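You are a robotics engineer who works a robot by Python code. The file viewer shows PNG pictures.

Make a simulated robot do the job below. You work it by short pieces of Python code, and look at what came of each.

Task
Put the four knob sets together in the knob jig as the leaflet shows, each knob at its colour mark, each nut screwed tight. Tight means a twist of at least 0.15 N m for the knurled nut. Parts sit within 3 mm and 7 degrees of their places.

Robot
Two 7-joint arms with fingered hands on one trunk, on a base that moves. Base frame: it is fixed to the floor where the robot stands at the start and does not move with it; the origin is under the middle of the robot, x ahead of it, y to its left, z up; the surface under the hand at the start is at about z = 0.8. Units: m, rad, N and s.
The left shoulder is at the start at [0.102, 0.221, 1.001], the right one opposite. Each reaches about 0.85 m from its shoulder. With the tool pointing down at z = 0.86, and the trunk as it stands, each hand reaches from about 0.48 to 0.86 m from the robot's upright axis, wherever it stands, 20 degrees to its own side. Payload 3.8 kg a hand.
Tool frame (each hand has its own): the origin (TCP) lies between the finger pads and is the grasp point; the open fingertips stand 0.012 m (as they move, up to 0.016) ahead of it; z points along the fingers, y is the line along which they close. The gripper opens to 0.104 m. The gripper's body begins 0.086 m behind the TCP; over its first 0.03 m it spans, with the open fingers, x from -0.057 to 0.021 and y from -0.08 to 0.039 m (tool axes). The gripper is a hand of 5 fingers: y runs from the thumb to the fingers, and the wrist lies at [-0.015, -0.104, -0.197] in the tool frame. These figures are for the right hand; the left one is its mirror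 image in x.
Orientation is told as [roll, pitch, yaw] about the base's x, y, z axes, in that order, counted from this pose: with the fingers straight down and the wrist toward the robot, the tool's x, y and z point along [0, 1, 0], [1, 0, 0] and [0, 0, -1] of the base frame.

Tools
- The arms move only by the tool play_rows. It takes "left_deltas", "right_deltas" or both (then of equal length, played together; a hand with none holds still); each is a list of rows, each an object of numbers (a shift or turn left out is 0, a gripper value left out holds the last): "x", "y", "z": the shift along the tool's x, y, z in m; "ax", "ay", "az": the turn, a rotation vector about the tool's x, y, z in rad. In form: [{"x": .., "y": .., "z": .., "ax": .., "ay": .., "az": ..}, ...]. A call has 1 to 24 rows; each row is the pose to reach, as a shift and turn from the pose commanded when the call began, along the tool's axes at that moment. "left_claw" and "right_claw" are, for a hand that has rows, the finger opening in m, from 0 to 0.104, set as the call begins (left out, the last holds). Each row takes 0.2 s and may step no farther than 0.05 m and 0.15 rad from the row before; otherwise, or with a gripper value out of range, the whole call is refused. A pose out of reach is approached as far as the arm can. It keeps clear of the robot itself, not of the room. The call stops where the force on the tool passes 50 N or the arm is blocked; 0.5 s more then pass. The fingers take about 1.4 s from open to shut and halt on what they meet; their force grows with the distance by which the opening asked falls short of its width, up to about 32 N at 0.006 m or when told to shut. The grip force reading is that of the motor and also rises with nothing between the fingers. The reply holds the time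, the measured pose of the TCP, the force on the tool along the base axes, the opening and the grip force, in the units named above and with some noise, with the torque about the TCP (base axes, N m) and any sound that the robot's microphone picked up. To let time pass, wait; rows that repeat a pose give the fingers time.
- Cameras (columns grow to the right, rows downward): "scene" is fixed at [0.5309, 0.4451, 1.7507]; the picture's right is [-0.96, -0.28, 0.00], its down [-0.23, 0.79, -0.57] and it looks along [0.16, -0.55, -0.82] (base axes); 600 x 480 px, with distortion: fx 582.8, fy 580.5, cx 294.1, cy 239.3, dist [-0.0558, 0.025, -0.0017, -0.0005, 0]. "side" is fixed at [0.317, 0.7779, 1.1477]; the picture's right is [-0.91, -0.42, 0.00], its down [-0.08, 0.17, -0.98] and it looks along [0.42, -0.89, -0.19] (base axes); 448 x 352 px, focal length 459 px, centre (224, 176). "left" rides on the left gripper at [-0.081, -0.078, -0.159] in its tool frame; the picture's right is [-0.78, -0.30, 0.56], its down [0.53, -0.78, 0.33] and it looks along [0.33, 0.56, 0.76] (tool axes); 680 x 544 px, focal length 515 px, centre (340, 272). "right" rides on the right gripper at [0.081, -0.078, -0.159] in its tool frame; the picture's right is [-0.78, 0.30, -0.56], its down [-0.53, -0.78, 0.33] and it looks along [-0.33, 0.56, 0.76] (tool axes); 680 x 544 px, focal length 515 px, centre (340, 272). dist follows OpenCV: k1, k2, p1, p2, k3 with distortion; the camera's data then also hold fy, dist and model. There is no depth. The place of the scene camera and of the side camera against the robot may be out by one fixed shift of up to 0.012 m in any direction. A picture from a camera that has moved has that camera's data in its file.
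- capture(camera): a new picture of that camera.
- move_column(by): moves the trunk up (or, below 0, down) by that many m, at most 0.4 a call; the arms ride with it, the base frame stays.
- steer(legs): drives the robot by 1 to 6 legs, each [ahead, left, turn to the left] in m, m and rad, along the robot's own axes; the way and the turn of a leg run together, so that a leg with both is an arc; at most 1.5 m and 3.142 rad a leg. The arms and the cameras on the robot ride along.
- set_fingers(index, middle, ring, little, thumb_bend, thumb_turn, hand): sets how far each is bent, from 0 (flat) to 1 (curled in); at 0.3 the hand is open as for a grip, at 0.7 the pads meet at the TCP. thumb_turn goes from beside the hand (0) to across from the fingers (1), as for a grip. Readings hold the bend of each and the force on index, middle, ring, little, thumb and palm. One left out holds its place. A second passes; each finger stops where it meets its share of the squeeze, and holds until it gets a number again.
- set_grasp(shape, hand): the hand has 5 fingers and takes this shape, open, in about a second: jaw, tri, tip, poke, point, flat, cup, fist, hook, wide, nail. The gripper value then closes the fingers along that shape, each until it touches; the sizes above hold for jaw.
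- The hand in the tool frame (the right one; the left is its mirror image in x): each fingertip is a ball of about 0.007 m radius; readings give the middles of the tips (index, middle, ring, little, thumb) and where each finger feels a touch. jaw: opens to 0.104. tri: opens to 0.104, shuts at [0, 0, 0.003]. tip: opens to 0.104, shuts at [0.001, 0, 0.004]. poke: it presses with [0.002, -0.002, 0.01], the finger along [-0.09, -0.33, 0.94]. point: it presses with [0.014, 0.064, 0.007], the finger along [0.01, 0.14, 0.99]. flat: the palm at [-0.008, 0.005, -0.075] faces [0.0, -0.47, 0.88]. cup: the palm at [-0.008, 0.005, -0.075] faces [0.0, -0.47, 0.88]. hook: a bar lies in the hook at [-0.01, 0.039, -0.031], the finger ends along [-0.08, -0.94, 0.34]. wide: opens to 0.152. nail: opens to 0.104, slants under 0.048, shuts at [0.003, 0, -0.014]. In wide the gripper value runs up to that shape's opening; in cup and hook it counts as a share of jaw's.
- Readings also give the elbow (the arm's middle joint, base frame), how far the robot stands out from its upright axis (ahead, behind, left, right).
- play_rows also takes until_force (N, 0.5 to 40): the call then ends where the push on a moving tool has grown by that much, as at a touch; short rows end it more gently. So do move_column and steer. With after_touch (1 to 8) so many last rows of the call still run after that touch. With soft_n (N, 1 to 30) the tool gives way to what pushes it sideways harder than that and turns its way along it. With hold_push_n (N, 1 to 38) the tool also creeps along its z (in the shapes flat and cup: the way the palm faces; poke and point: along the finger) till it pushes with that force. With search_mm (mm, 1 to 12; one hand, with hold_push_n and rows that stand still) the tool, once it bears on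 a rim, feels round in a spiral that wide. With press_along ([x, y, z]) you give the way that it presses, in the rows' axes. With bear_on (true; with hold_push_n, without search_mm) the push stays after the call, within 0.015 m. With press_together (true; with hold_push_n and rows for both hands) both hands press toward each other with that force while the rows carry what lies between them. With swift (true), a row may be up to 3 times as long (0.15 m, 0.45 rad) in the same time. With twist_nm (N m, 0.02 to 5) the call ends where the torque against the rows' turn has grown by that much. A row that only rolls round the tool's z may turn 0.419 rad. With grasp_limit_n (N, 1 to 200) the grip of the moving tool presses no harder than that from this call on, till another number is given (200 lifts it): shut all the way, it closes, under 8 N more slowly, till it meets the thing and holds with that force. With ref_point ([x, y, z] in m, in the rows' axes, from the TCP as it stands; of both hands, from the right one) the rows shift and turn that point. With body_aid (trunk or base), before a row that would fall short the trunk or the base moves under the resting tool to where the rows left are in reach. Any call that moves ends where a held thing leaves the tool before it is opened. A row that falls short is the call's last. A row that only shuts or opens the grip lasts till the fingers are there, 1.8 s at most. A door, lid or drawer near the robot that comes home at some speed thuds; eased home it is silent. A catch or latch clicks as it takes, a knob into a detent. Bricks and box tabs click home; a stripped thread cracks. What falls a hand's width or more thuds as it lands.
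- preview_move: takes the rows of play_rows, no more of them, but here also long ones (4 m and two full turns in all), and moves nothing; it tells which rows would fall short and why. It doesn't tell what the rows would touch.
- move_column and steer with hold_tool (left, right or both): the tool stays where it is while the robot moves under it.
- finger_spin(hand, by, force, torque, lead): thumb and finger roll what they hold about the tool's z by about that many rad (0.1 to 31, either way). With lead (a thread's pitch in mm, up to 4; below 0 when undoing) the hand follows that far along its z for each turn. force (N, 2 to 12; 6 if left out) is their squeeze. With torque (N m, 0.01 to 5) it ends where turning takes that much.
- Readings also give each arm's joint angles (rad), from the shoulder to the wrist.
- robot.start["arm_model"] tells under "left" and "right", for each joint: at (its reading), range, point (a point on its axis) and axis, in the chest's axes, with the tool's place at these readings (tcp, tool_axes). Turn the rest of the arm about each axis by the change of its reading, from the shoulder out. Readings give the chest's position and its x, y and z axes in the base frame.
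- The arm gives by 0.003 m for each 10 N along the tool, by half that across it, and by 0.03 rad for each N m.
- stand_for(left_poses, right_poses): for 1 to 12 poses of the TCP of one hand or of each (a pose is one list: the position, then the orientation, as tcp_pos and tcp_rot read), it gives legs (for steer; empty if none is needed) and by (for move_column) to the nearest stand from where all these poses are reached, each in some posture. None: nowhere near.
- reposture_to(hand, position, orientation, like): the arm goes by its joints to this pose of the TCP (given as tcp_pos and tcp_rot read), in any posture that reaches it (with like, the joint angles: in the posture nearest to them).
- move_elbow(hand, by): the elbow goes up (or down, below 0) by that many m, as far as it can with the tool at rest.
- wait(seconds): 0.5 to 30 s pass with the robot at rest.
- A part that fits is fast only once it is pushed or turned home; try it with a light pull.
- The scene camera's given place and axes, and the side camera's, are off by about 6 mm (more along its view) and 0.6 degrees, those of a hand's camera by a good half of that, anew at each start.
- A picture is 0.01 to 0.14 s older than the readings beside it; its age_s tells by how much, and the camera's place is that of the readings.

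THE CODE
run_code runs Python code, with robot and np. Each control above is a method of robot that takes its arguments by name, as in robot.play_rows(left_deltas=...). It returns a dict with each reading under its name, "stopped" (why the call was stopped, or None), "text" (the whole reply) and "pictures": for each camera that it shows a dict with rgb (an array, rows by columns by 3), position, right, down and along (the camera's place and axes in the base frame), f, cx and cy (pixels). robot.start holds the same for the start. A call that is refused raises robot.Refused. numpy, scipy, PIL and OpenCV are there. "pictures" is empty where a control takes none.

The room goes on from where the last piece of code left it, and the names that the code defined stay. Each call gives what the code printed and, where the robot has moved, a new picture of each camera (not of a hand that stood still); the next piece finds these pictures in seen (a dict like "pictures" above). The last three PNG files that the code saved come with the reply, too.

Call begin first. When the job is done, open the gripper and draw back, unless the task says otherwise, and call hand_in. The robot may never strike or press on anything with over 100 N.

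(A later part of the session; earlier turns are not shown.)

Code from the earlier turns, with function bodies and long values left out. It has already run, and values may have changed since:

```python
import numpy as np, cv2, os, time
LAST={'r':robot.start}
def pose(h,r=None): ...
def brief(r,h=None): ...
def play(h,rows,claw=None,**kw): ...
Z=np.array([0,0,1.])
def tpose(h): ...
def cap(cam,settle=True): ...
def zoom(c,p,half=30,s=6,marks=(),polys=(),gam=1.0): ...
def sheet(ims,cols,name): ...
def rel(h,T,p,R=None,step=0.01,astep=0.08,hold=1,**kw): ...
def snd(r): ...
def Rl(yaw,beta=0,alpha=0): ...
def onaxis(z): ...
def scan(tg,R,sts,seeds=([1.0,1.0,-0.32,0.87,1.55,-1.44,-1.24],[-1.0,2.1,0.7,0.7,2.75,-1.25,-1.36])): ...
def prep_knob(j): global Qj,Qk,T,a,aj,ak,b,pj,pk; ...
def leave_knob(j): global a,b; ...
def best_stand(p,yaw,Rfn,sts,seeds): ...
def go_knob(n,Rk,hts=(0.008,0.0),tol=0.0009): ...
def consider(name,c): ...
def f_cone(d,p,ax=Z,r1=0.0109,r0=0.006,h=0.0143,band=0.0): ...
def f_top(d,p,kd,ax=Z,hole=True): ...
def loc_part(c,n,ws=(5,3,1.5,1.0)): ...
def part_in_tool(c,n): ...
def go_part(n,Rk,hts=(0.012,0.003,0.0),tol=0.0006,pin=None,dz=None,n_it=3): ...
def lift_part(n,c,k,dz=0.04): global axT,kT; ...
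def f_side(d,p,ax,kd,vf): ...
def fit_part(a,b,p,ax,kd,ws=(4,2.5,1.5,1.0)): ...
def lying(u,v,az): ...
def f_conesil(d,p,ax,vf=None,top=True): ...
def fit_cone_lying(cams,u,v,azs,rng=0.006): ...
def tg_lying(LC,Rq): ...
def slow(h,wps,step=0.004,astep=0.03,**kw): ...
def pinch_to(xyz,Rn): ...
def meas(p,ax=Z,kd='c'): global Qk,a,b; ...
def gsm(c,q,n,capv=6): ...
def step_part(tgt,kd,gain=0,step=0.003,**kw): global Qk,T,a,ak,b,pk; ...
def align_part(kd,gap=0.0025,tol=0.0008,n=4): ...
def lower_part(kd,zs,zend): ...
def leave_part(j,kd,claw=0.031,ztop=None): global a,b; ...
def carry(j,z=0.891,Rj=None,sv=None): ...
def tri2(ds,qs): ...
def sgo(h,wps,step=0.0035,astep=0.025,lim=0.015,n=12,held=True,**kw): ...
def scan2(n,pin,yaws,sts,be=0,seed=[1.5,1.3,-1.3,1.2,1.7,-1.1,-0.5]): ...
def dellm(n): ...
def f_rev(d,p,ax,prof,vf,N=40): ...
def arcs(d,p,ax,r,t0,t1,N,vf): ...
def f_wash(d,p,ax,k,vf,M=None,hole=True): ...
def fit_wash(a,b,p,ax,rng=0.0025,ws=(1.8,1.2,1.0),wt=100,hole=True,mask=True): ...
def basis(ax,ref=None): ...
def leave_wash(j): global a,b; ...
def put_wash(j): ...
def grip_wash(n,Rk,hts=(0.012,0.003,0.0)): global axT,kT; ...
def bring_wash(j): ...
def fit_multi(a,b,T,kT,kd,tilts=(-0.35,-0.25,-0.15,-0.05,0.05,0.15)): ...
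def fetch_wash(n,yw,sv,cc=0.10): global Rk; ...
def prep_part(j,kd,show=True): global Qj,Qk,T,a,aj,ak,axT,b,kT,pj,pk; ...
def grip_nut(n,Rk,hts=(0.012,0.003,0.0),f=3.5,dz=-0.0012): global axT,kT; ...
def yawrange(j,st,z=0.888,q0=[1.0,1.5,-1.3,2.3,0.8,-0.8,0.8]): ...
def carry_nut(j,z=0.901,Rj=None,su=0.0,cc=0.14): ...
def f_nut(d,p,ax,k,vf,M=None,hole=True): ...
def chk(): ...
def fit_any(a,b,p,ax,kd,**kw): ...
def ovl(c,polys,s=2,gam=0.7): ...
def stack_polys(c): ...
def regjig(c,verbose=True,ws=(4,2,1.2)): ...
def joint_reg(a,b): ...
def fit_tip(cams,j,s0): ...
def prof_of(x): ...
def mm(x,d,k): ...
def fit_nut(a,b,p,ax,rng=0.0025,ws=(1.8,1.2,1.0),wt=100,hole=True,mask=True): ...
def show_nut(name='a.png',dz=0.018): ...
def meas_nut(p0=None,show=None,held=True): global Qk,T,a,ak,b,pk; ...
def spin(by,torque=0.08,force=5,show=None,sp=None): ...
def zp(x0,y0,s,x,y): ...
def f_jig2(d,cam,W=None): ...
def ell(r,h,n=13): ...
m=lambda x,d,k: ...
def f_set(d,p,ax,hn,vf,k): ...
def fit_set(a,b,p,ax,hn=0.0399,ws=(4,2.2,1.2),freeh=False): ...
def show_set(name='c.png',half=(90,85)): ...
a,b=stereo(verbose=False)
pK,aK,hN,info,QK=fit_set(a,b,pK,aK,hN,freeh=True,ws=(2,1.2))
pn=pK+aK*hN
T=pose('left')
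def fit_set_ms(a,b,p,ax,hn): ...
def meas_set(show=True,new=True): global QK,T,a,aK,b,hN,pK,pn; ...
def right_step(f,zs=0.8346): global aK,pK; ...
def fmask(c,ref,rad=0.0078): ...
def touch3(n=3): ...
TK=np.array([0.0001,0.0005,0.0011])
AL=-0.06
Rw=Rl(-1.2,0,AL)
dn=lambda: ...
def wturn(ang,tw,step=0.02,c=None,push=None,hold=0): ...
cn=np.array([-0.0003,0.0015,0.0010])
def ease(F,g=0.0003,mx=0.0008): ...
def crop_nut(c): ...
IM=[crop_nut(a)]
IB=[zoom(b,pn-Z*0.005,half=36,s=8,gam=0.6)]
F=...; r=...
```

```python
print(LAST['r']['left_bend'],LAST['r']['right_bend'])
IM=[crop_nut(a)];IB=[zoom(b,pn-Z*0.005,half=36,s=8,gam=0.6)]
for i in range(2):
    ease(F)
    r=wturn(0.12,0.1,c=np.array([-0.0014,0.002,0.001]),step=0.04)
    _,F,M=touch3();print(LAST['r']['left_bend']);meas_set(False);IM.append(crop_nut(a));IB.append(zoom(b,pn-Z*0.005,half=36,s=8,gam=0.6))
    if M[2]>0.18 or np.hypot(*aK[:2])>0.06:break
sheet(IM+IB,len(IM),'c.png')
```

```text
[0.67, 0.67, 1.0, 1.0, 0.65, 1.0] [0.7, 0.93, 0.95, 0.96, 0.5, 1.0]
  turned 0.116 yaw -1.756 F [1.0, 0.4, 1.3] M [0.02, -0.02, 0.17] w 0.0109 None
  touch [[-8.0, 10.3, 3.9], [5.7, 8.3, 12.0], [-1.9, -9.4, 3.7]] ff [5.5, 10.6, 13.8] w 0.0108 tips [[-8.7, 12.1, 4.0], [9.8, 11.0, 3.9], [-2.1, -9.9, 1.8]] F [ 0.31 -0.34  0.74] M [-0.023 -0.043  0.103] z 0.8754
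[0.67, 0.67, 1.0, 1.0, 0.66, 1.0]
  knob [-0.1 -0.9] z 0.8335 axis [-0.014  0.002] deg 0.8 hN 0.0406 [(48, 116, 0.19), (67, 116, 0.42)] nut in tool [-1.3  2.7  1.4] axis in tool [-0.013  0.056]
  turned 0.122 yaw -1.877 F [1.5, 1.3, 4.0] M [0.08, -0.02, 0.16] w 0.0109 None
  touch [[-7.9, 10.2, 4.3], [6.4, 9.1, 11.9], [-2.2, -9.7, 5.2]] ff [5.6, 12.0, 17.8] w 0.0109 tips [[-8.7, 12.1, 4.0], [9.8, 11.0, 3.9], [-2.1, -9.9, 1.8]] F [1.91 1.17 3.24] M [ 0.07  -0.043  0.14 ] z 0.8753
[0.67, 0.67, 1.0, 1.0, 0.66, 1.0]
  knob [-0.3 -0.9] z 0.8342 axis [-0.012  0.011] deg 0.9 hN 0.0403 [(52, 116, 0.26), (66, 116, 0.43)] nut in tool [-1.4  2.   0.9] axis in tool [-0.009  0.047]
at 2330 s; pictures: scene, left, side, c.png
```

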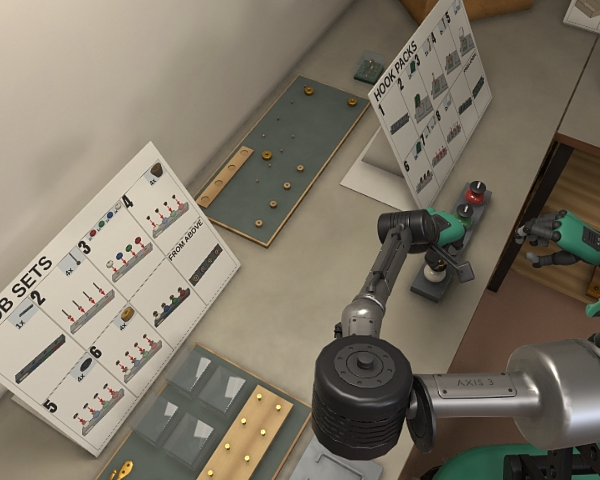

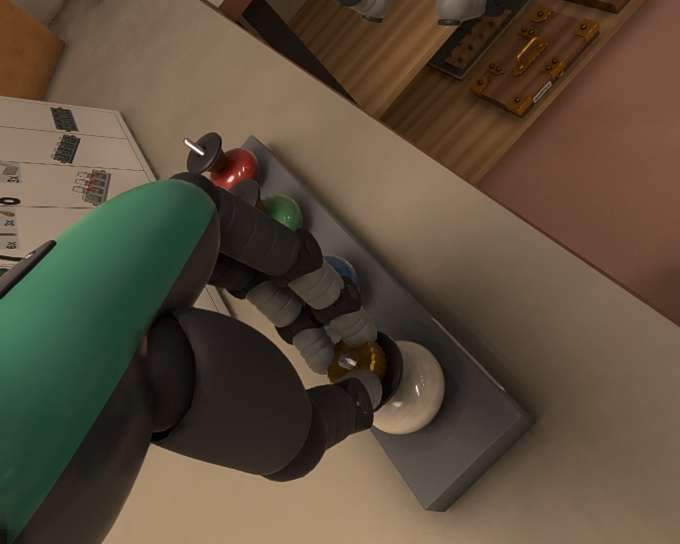

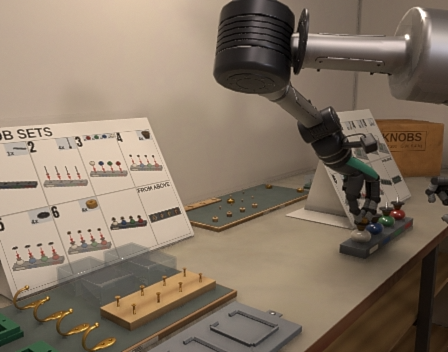

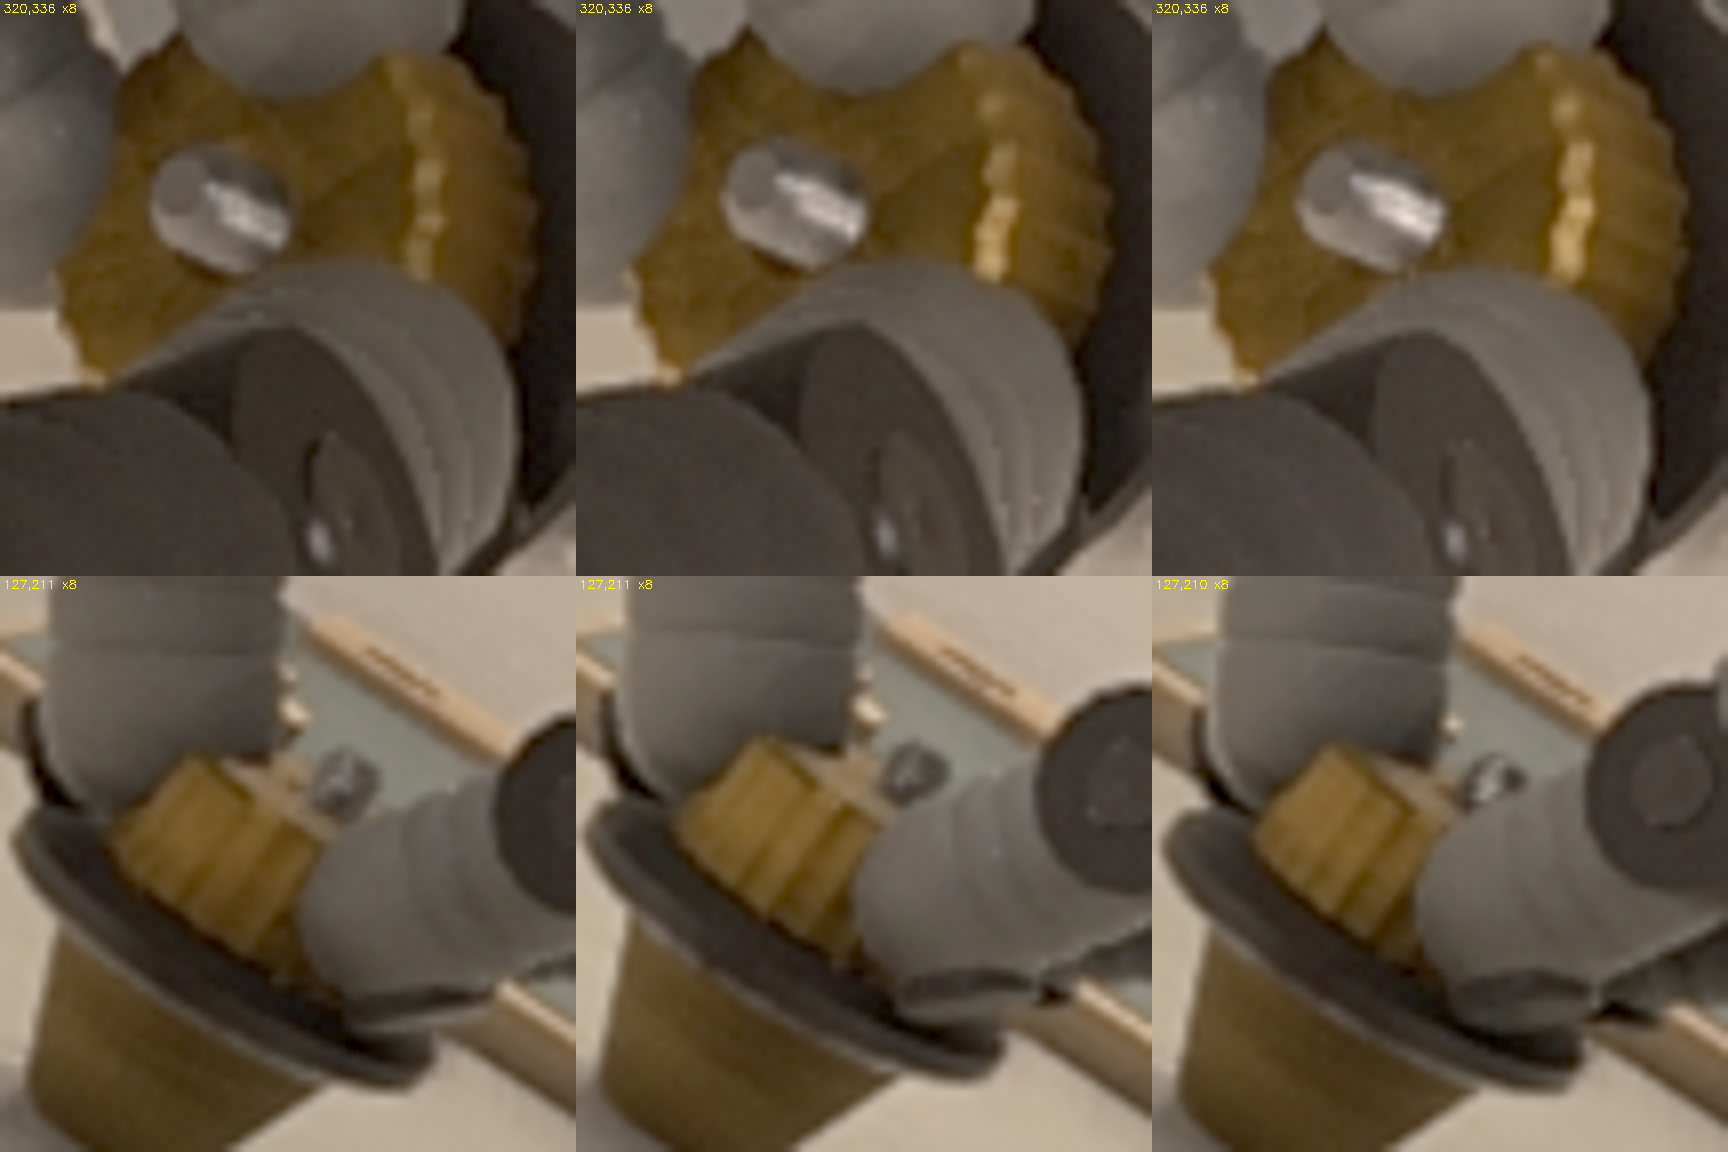

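```python
IM=[crop_nut(a)];IB=[zoom(b,pn-Z*0.005,half=36,s=8,gam=0.6)]
for i in range(3):
    ease(F)
    r=wturn(0.12,0.1,c=np.array([-0.0014,0.002,0.001]),step=0.04)
    _,F,M=touch3(4);meas_set(False);IM.append(crop_nut(a));IB.append(zoom(b,pn-Z*0.005,half=36,s=8,gam=0.6))
    if M[2]>0.215 or np.hypot(*aK[:2])>0.06:break
sheet([cv2.resize(i,(480,480)) for i in IM+IB],len(IM),'c.png')
print(r['text'][-600:])
```

```text
turned 0.117 yaw -1.994 F [1.2, 0.1, 3.2] M [0.05, -0.08, 0.15] w 0.0109 None
  touch [[-8.1, 9.8, 3.4], [6.2, 8.4, 11.6], [-1.7, -10.4, 5.5]] ff [7.4, 17.0, 18.4] w 0.0122 tips [[-9.1, 10.5, 3.7], [8.9, 11.3, 3.8], [-1.2, -10.4, 2.3]] F [ 1.73 -0.29  2.99] M [ 0.07  -0.072  0.14 ] z 0.8741
  knob [ 0.  -1.1] z 0.8343 axis [-0.015  0.019] deg 1.4 hN 0.04 [(50, 116, 0.22), (51, 116, 0.44)] nut in tool [-2.   1.6  0.1] axis in tool [-0.019  0.045]
  turned 0.113 yaw -2.109 F [1.7, 0.4, 3.9] M [0.12, -0.07, 0.15] w 0.0118 None
  touch [[-7.7, 10.8, 3.0], [5.8, 9.3, 10.9], [-3.2, -11.2, 6.2]] ff [7.3, 16.3, 20.4] w 0.0118 tips [[-8.4, 12.1, 4.1], [8.9, 11.3, 3.8], [-3.7, -10.5, 2.3]] F [ 1.6  -0.01  3.32] M [ 0.1   -0.093  0.167] z 0.8741
  knob [-0.2 -1. ] z 0.8344 axis [-0.014  0.02 ] deg 1.4 hN 0.0396 [(49, 116, 0.22), (53, 116, 0.49)] nut in tool [-2.3  1.8  0.7] axis in tool [-0.019  0.043]
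  turned 0.127 yaw -2.238 F [0.7, 0.6, 6.4] M [0.06, -0.1, 0.19] w 0.0103 None
  touch [[-8.1, 11.4, 4.8], [6.7, 7.7, 11.3], [-0.2, -10.5, 5.2]] ff [7.9, 10.4, 12.9] w 0.0088 tips [[-9.6, 11.8, 3.9], [8.2, 9.3, 3.7], [-0.7, -11.8, 2.6]] F [ 0.93 -1.56  4.9 ] M [-0.035 -0.038  0.038] z 0.8751
  knob [-0.5 -0.7] z 0.8343 axis [-0.05   0.021] deg 3.1 hN 0.0398 [(52, 116, 0.18), (56, 116, 0.51)] nut in tool [-5.5  2.   1.4] axis in tool [-0.045  0.07 ]
ight_fingertips: [[0.002, 0.0222, -0.0127], [-0.0073, -0.0046, -0.0463], [-0.0257, -0.0066, -0.0558], [-0.0364, -0.0085, -0.0616], [0.002, -0.0227, -0.0153]]
right_joint angles: [1.079, 0.538, -1.642, 1.876, 1.93, 0.297, -0.965]
right_elbow: [-0.2234, -0.2384, 1.0036]
left joints allow a turn about the tool's z of: [2.443, -0.524]
trunk travel left (down, up): [-0.239, 0.218]
robot x, y, heading: [0.0329, 0.1162, -1.273]
stands out: [0.455, 0.342, 0.576, 0.405]
chest position: [0.0315, 0.1097, 1.1664]
chest axes: [[0.2936, -0.9477, -0.1249], [0.9552, 0.2958, 0.0002], [0.0368, -0.1194, 0.9922]]
at 2342 s; pictures: scene, left, side, c.png
```

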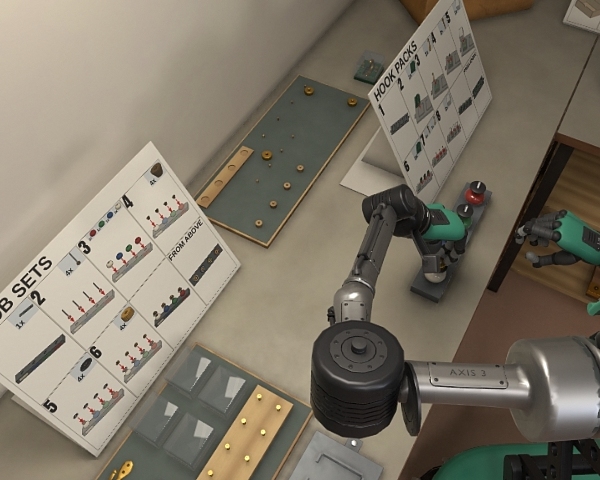

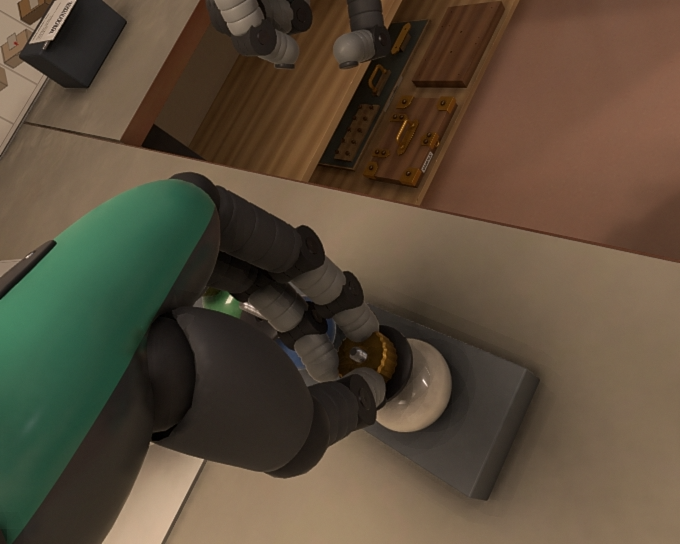

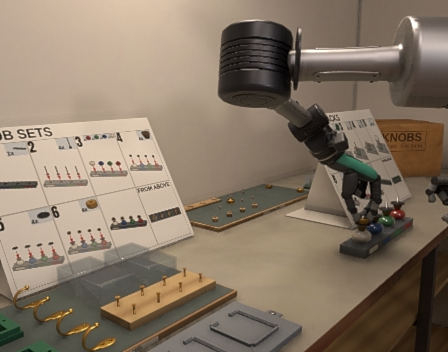

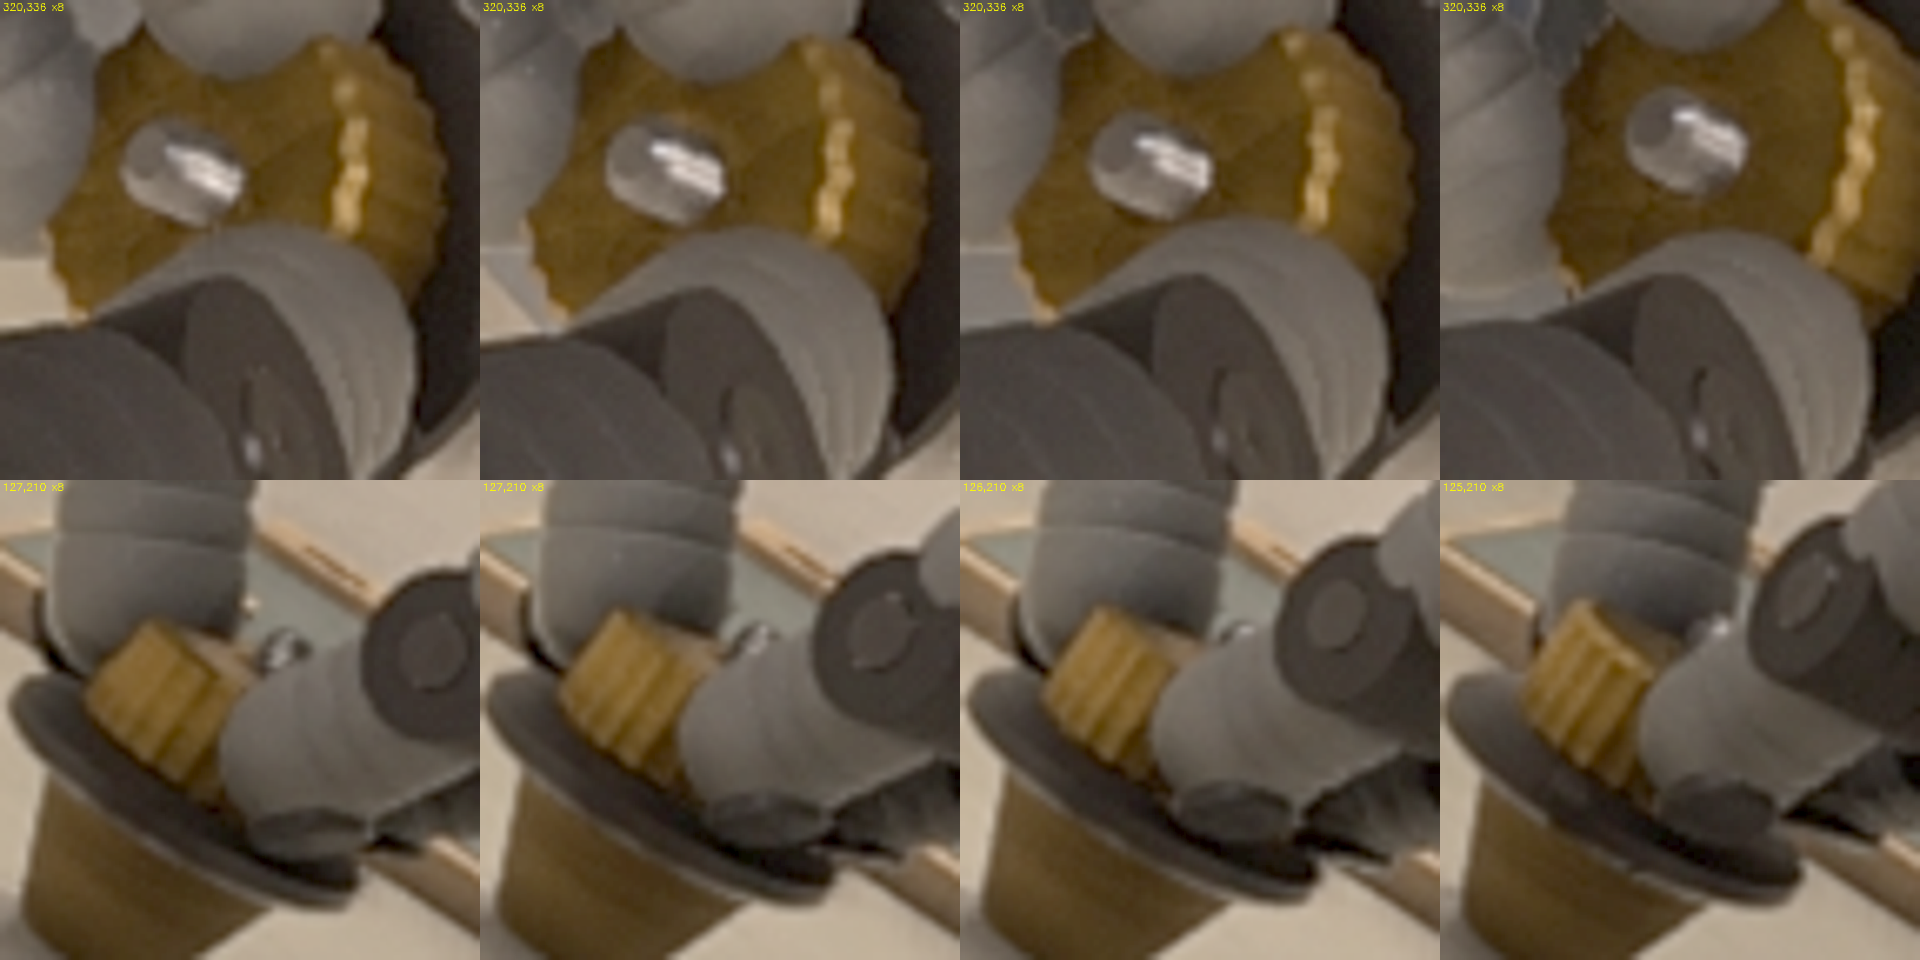

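```python
r=play('left',[{}]*4,claw=0.030);snd(r)
_,F0,M0=touch3(6);meas_set()
```

```text
touch [[nan, nan, nan], [nan, nan, nan], [nan, nan, nan]] ff [0.0, 0.0, 0.1] w 0.03 tips [[-9.4, 22.1, 4.2], [8.9, 21.8, 3.5], [0.3, -23.0, 2.5]] F [ 0.01 -0.03 -0.02] M [ 0.005  0.002 -0.013] z 0.8767
  knob [ 0.  -0.7] z 0.8341 axis [-0.006  0.008] deg 0.5 hN 0.0401 [(86, 116, 0.33), (72, 116, 0.39)] nut in tool [-3.   2.   1.1] axis in tool [-0.003  0.054]
at 2348 s; pictures: scene, left, side, c.png
```

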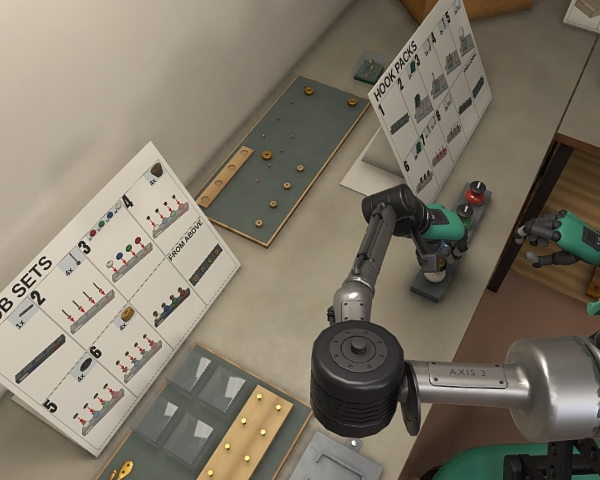

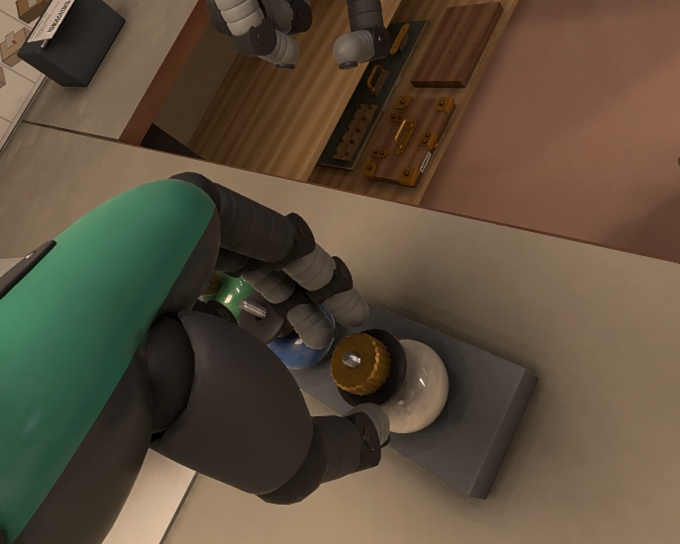

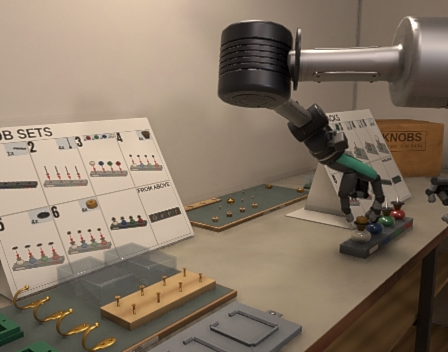

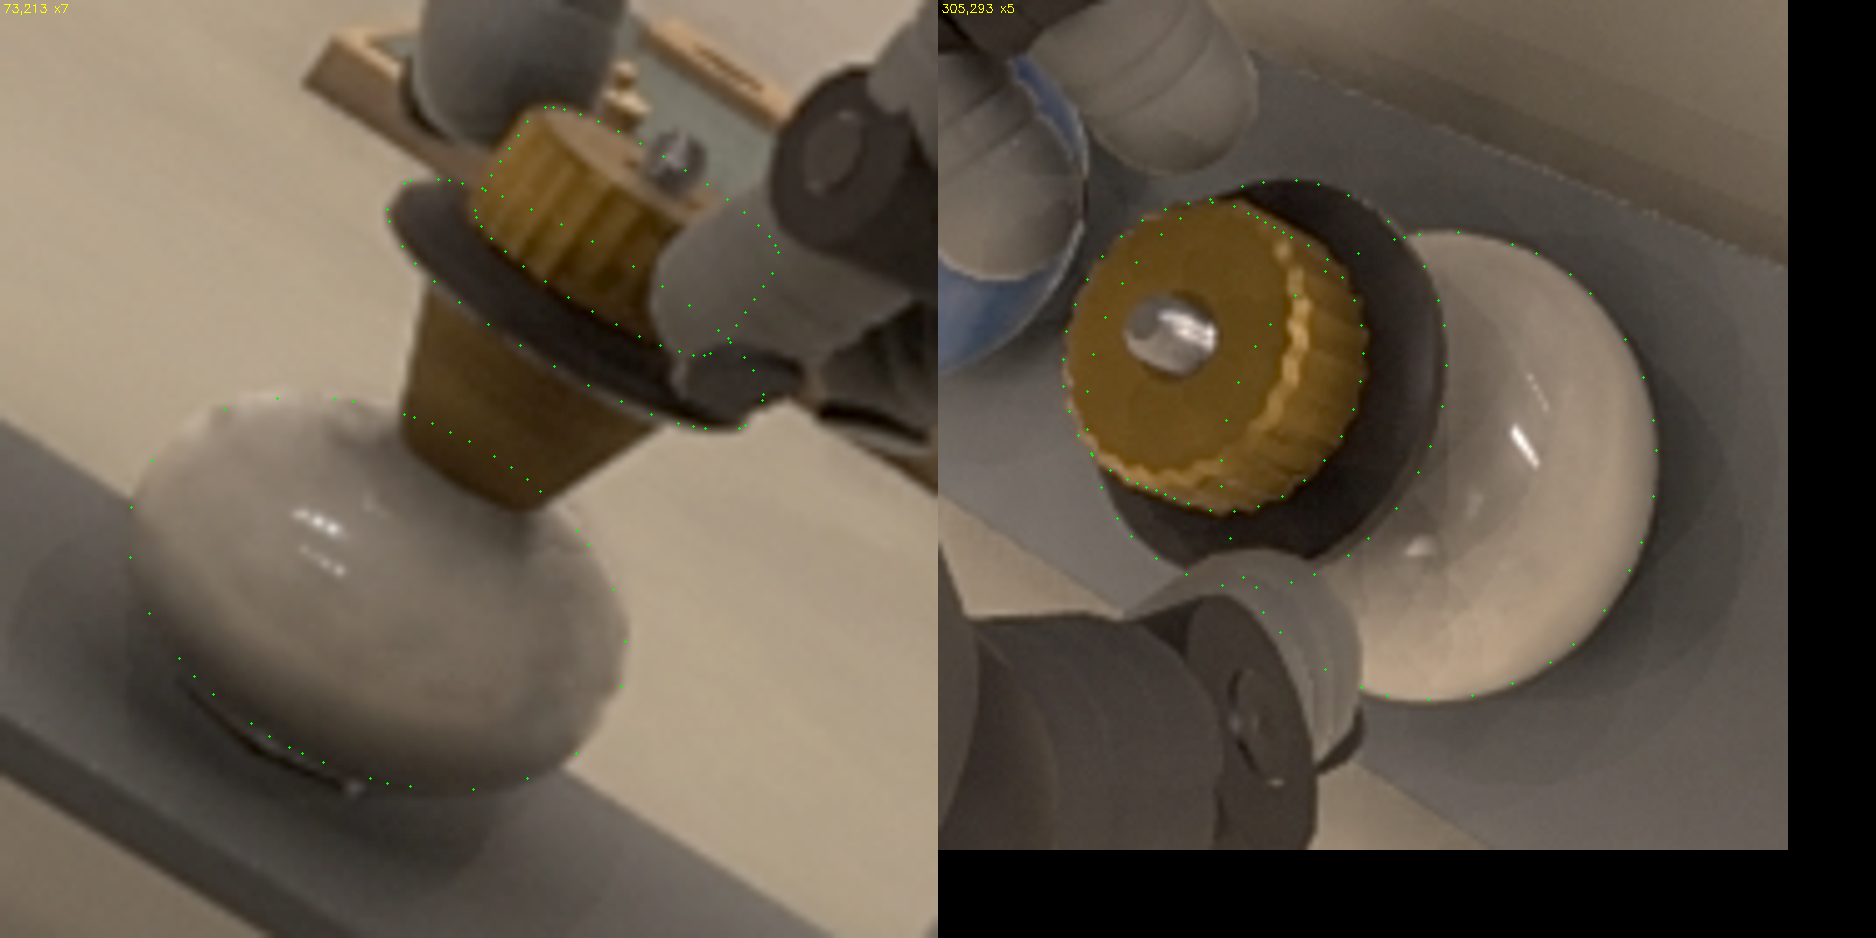

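```python
def samp(n=10):
    F=[];M=[];t=[]
    for i in range(n):
        r=robot.preview_move(left_deltas=[{}]);F.append(r['left_force']);M.append(r['left_moment']);t.append(r['time_s'])
    return np.array(F),np.array(M),t
F_,M_,t_=samp(12);print(t_[0],t_[-1],M_[:,2],F_.mean(0),M_.mean(0),M_.std(0))
TK=np.array([0.0003,0.0012,0.0013]);AL=-0.035
def tri_pos(yw,tol=0.0005):
    global Rw
    Rw=Rl(yw,0,AL)
    if abs(tpose('left')[1]-yw)>0.1:
        T0=T
        r=rel('left',T0,pn-T0[1]@TK+Z*0.003,step=0.001,hold=0,until_force=2)
        r=rel('left',pose('left'),pn-Rw@TK+Z*0.003,Rw,step=0.002,astep=0.08);meas_set(False)
    for i in range(4):
        r=rel('left',T,pn-Rw@TK,Rw,step=0.001,astep=0.02,until_force=1.5);meas_set(False)
        if np.abs(T[1].T@(pn-T[0])-TK).max()<tol:break
r=play('left',[{}]*2,claw=0.034)
tri_pos(-1.2);show_set()
```

```text
Traceback (most recent call last):
  File "code298", line 6, in <module>
    F_,M_,t_=samp(12);print(t_[0],t_[-1],M_[:,2],F_.mean(0),M_.mean(0),M_.std(0))
             ~~~~^^^^
  File "code298", line 4, in samp
    r=robot.preview_move(left_deltas=[{}]);F.append(r['left_force']);M.append(r['left_moment']);t.append(r['time_s'])
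                                                    ~^^^^^^^^^^^^^^
KeyError: 'left_force'
at 2348 s; pictures: scene, side
```

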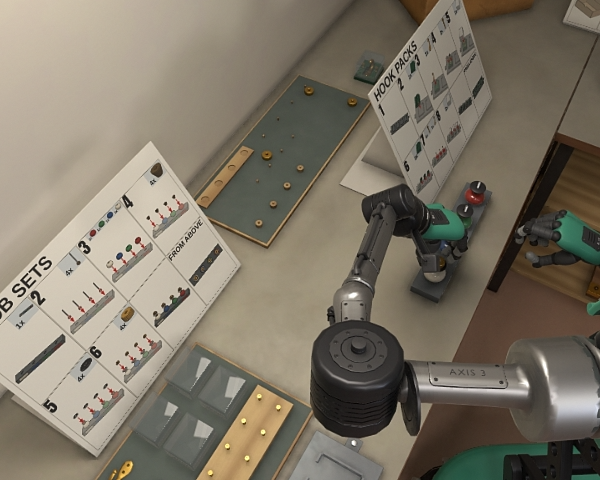

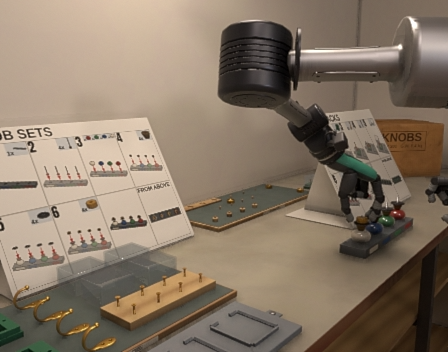

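```python
r=robot.capture(camera='side');print([k for k in r.keys()])
r1=robot.capture(camera='side');print(r.get('time_s'),r1.get('time_s'),r.get('left_moment'),r1.get('left_moment'))
r=play('left',[{}]);r1=play('left',[{}]);print(r['time_s'],r1['time_s'],r['left_moment'],r1['left_moment'])
TK=np.array([0.0003,0.0012,0.0013]);AL=-0.035
def tri_pos(yw,tol=0.0005):
    global Rw
    Rw=Rl(yw,0,AL)
    if abs(tpose('left')[1]-yw)>0.1:
        T0=T
        r=rel('left',T0,pn-T0[1]@TK+Z*0.003,step=0.001,hold=0,until_force=2)
        r=rel('left',pose('left'),pn-Rw@TK+Z*0.003,Rw,step=0.002,astep=0.08);meas_set(False)
    for i in range(4):
        r=rel('left',T,pn-Rw@TK,Rw,step=0.001,astep=0.02,until_force=1.5);meas_set(False)
        if np.abs(T[1].T@(pn-T[0])-TK).max()<tol:break
r=play('left',[{}]*2,claw=0.034)
tri_pos(-1.2);show_set()
```

```text
['stopped', 'text', 'taken', 'pictures']
None None None None
2348.4 2348.7 [0.01, -0.03, -0.01] [-0.01, 0.02, 0.0]
  knob [-0.5 -0.7] z 0.8342 axis [-0.001  0.007] deg 0.4 hN 0.04 [(88, 116, 0.29), (103, 116, 0.31)] nut in tool [0.6 1.1 4.7] axis in tool [-0.001  0.032]
  knob [-0.4 -0.6] z 0.8342 axis [-0.003  0.004] deg 0.3 hN 0.04 [(84, 116, 0.26), (103, 116, 0.35)] nut in tool [0.3 2.3 0.8] axis in tool [-0.005  0.025]
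  knob [-0.5 -0.7] z 0.8342 axis [-0.001  0.003] deg 0.2 hN 0.04 [(85, 116, 0.26), (103, 116, 0.38)] nut in tool [-0.1  0.9  1.3] axis in tool [0.006 0.033]
at 2358 s; pictures: scene, left, side, c.png
```

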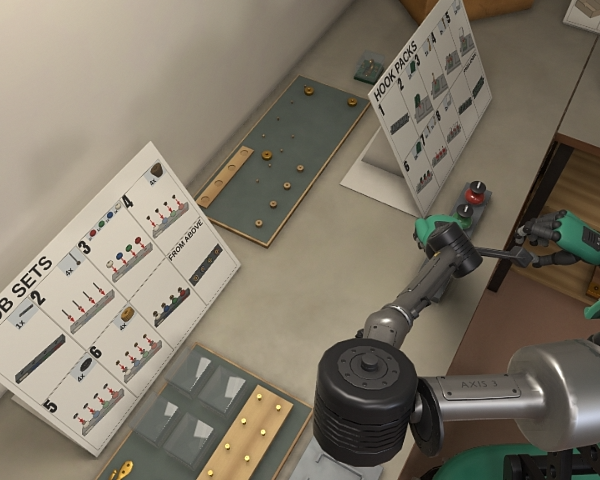

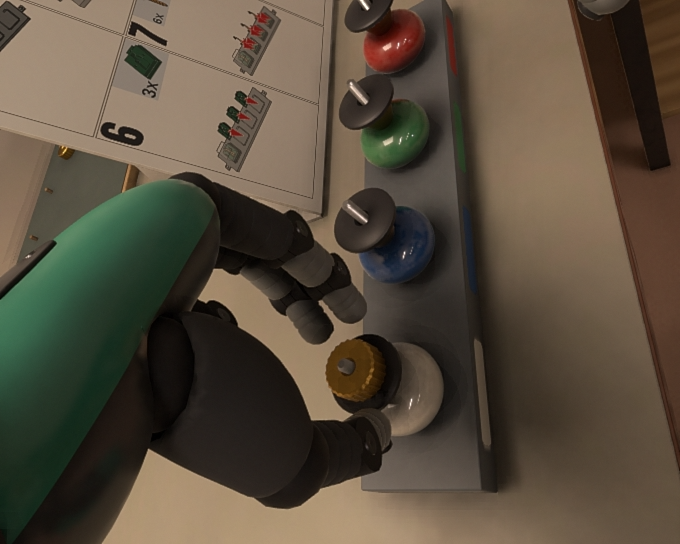

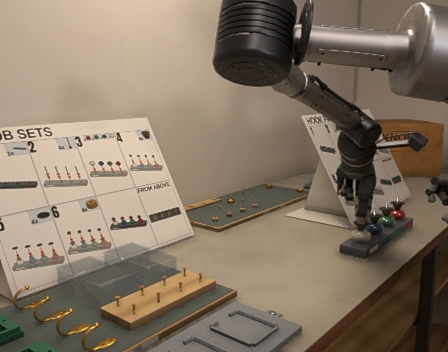

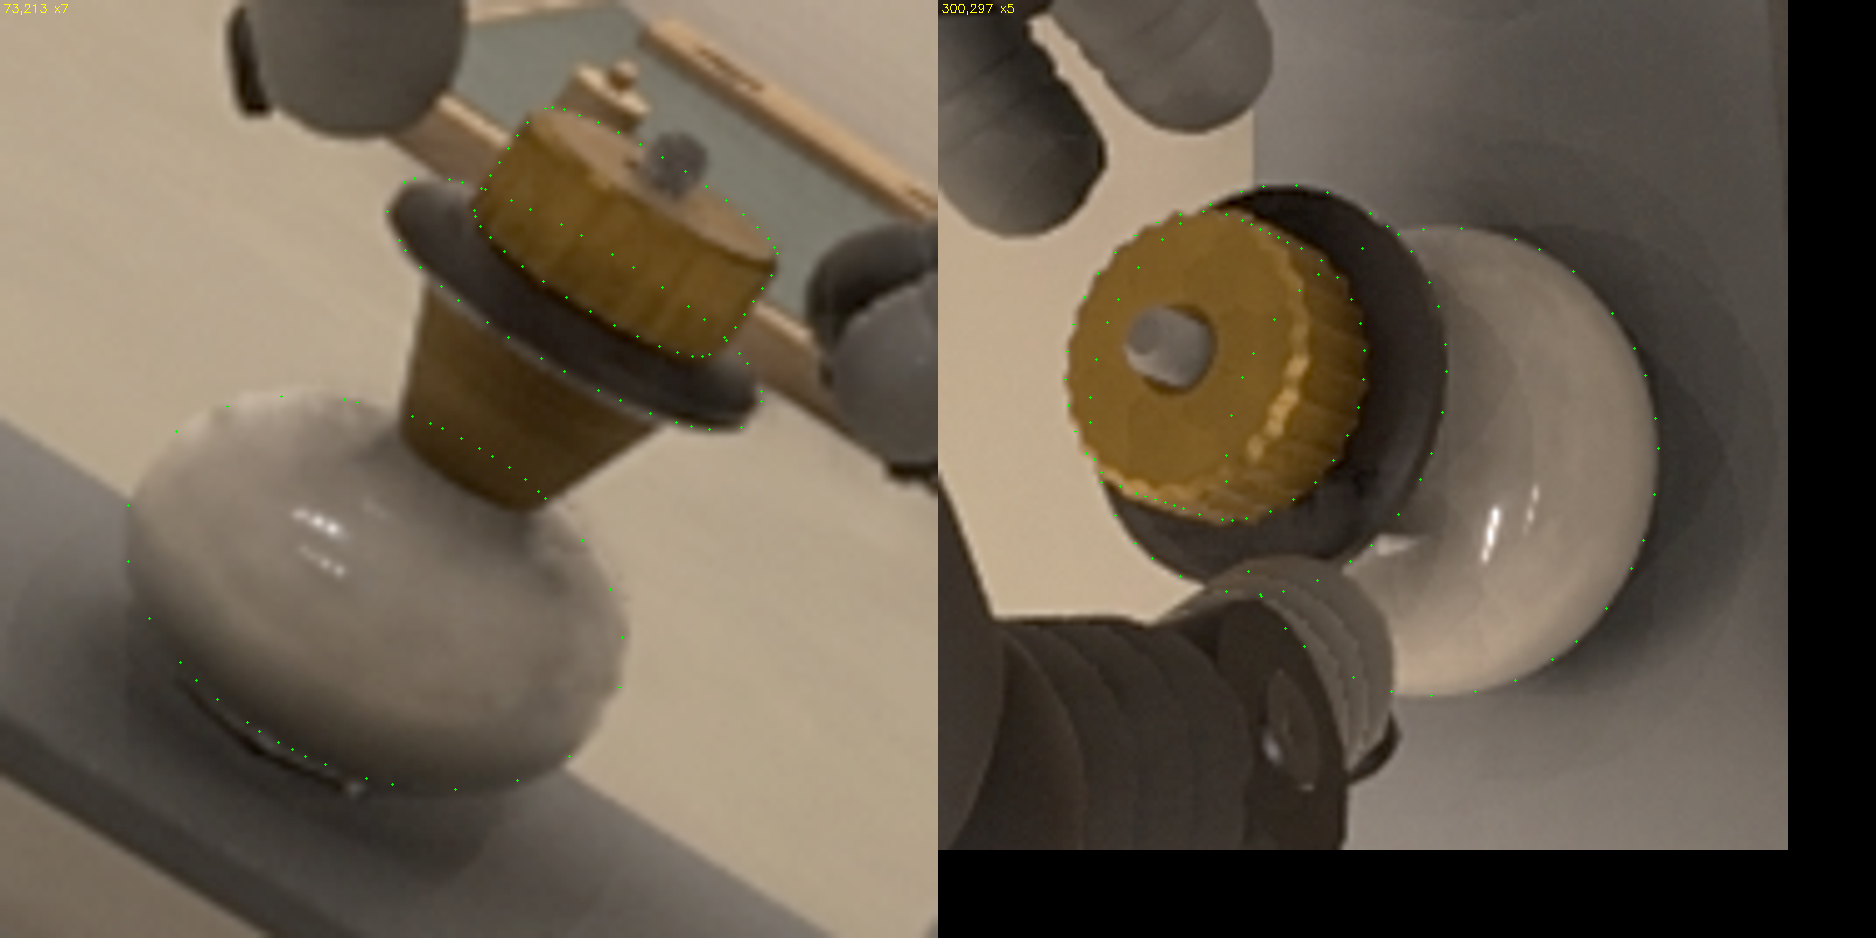

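```python
r=play('left',[{}]*3,claw=0,grasp_limit_n=6);snd(r)
touch3(2)
r=play('left',[{}]*3,claw=0,grasp_limit_n=20);snd(r)
_,F,M=touch3(3);meas_set()
```

```text
touch [[-7.0, 8.0, 3.9], [5.0, 9.0, 6.8], [-0.0, -10.5, 3.0]] ff [3.0, 1.9, 4.8] w 0.0121 tips [[-8.2, 12.0, 4.0], [7.4, 11.5, 3.5], [-0.6, -14.6, 2.9]] F [0.02 0.09 0.66] M [ 0.01  -0.015 -0.02 ] z 0.8751
  touch [[-7.2, 8.8, 4.0], [5.1, 9.3, 9.6], [0.4, -10.0, 3.1]] ff [9.4, 8.2, 18.0] w 0.0104 tips [[-8.7, 10.9, 4.5], [9.5, 10.8, 3.4], [0.5, -13.2, 2.3]] F [ 0.9  -0.89  0.22] M [-0.06  -0.063  0.01 ] z 0.875
  knob [-0.4 -0.7] z 0.8343 axis [ 0.013 -0.015] deg 1.1 hN 0.0402 [(51, 116, 0.27), (70, 116, 0.32)] nut in tool [0.4 1.4 1.1] axis in tool [0.013 0.057]
at 2363 s; pictures: scene, left, side, c.png
```

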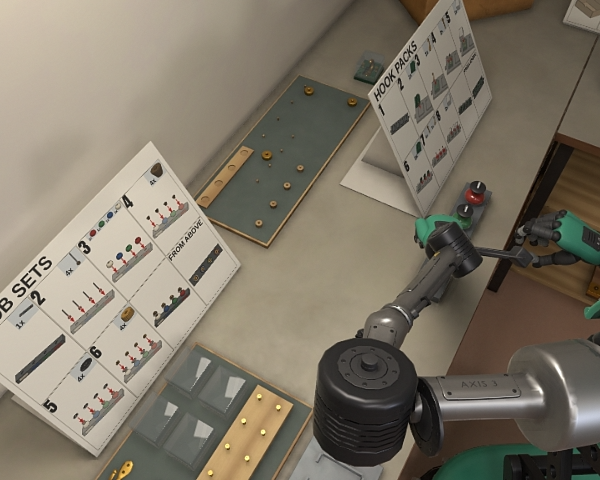

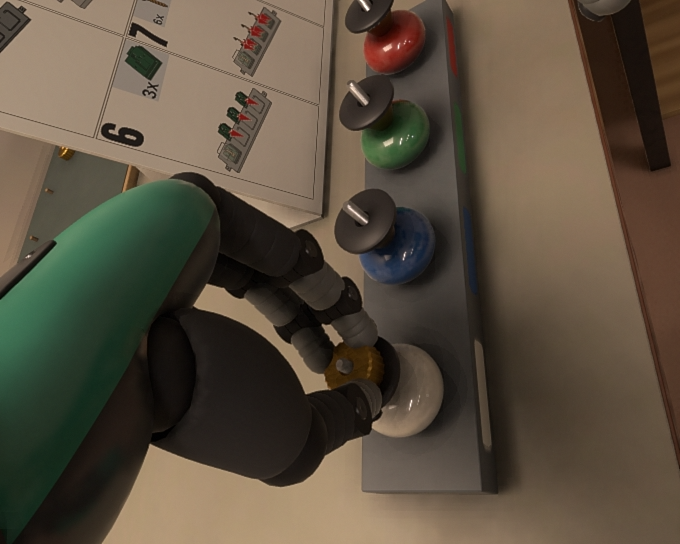

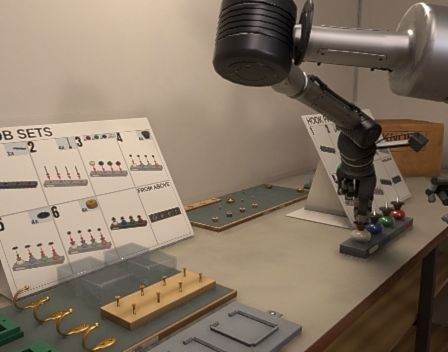

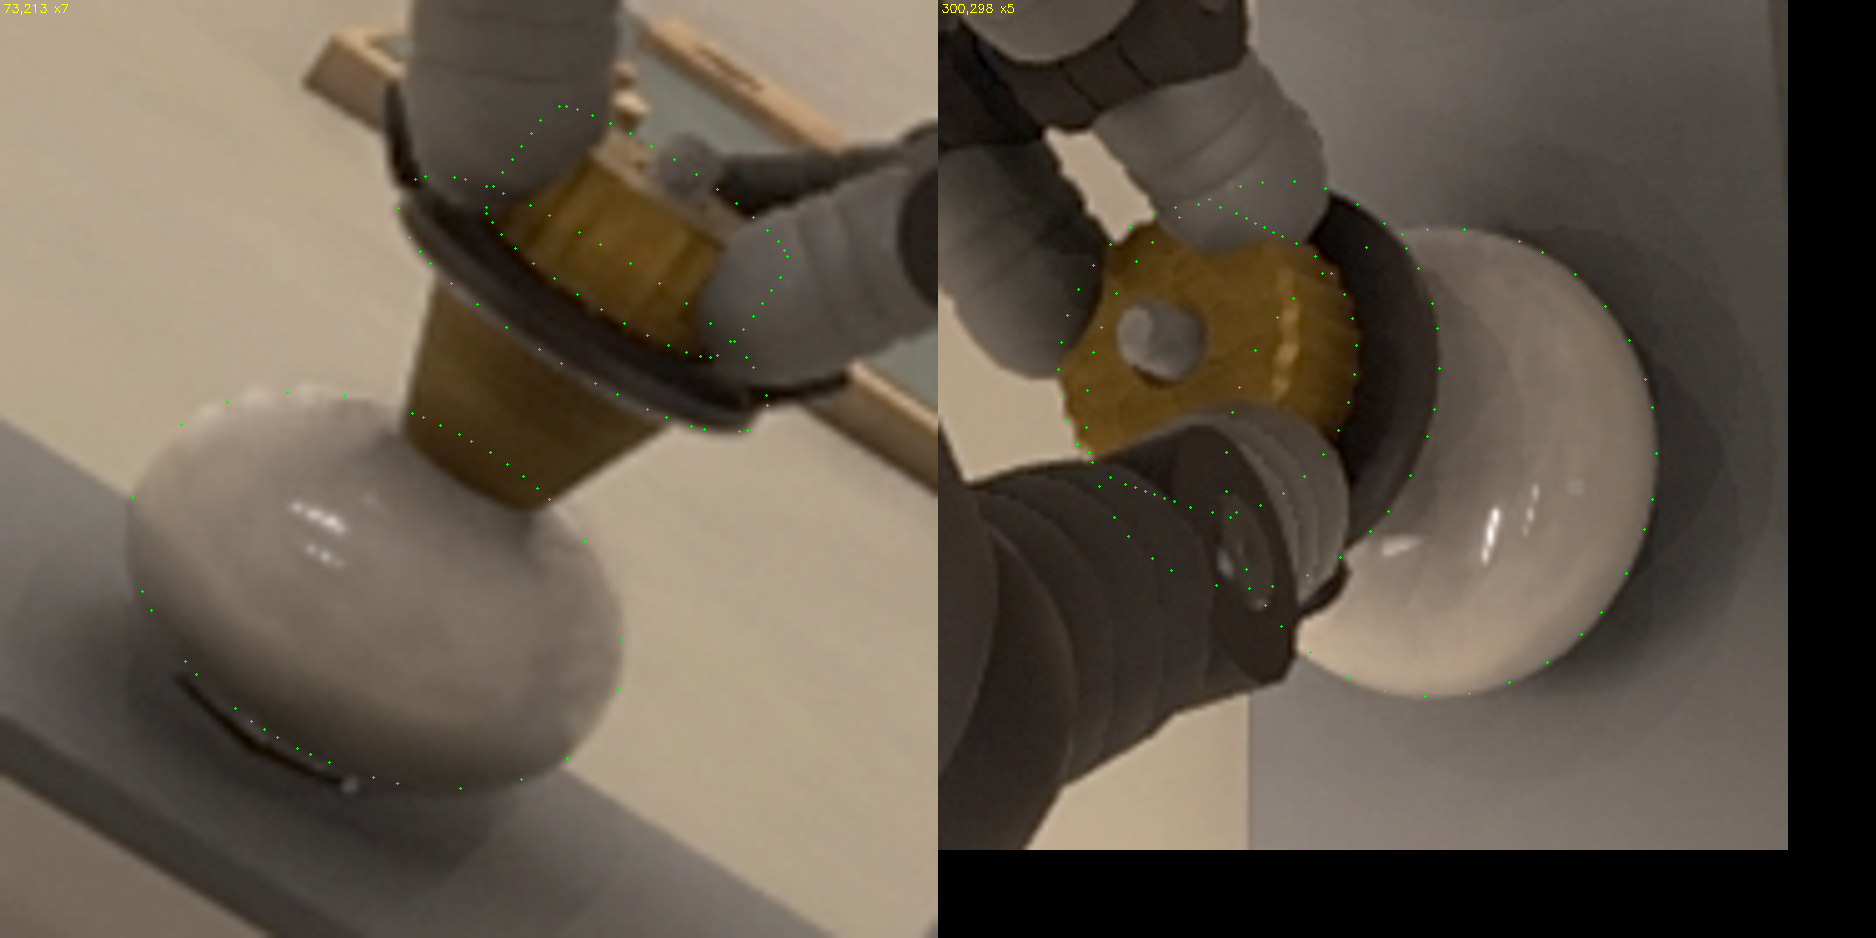

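```python
def qread(n=3):
    F=[LAST['r']['left_force']];M=[LAST['r']['left_moment']]
    for i in range(n):
        r=play('left',[{}]);F.append(r['left_force']);M.append(r['left_moment'])
    t=r.get('left_touch') or [None]*5
    print('    Mz',np.array(M)[:,2],'F',np.round(np.mean(F,0),1),'ff',[r['left_finger forces'][i] for i in (0,1,4)],'touch z',[round(t[i][2]*1000,1) if isinstance(t[i],list) else None for i in (0,1,4)],'thumb',np.round(np.array(r['left_fingertips'][4])*1000,1),'w',r['left_width'])
    return np.mean(F,0),np.mean(M,0)
def tighten(angs,goal=0.225,tw=0.25):
    global IM,IB,hist
    IM=[crop_nut(a)];IB=[zoom(b,pn-Z*0.005,half=36,s=8,gam=0.6)];hist=[];mx=0
    for ang in angs:
        r=wturn(ang,max(0.04,tw-mx),c=np.array([0.0,0.0014,0.001]),step=0.045)
        F,M=qread(2);hist.append(round(M[2],3))
        c=cap('left',False);IM.append(crop_nut(c));c=cap('right',False);IB.append(zoom(c,pn-Z*0.005,half=36,s=8,gam=0.6))
        if M[2]>goal or M[2]<mx-0.05 or np.linalg.norm(F[:2])>4 or F[2]>8:break
        mx=max(mx,M[2])
    print(hist)
    sheet([cv2.resize(i,(390,390)) for i in IM[-5:]+IB[-5:]],len(IM[-5:]),'c.png')
tighten([0.22,0.12,0.1,0.1])
```

```text
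turned 0.22 yaw -1.419 F [1.9, 3.9, 15.4] M [0.18, 0.02, 0.01] w 0.0071 None
    Mz [0.01 0.07 0.05] F [ 2.4  4.  14.7] ff [7.6, 11.1, 35.7] touch z [12.5, 11.0, 8.4] thumb [-3.8 -7.6  0.8] w 0.0065
[np.float64(0.043)]
at 2365 s; pictures: scene, left, side, c.png
```

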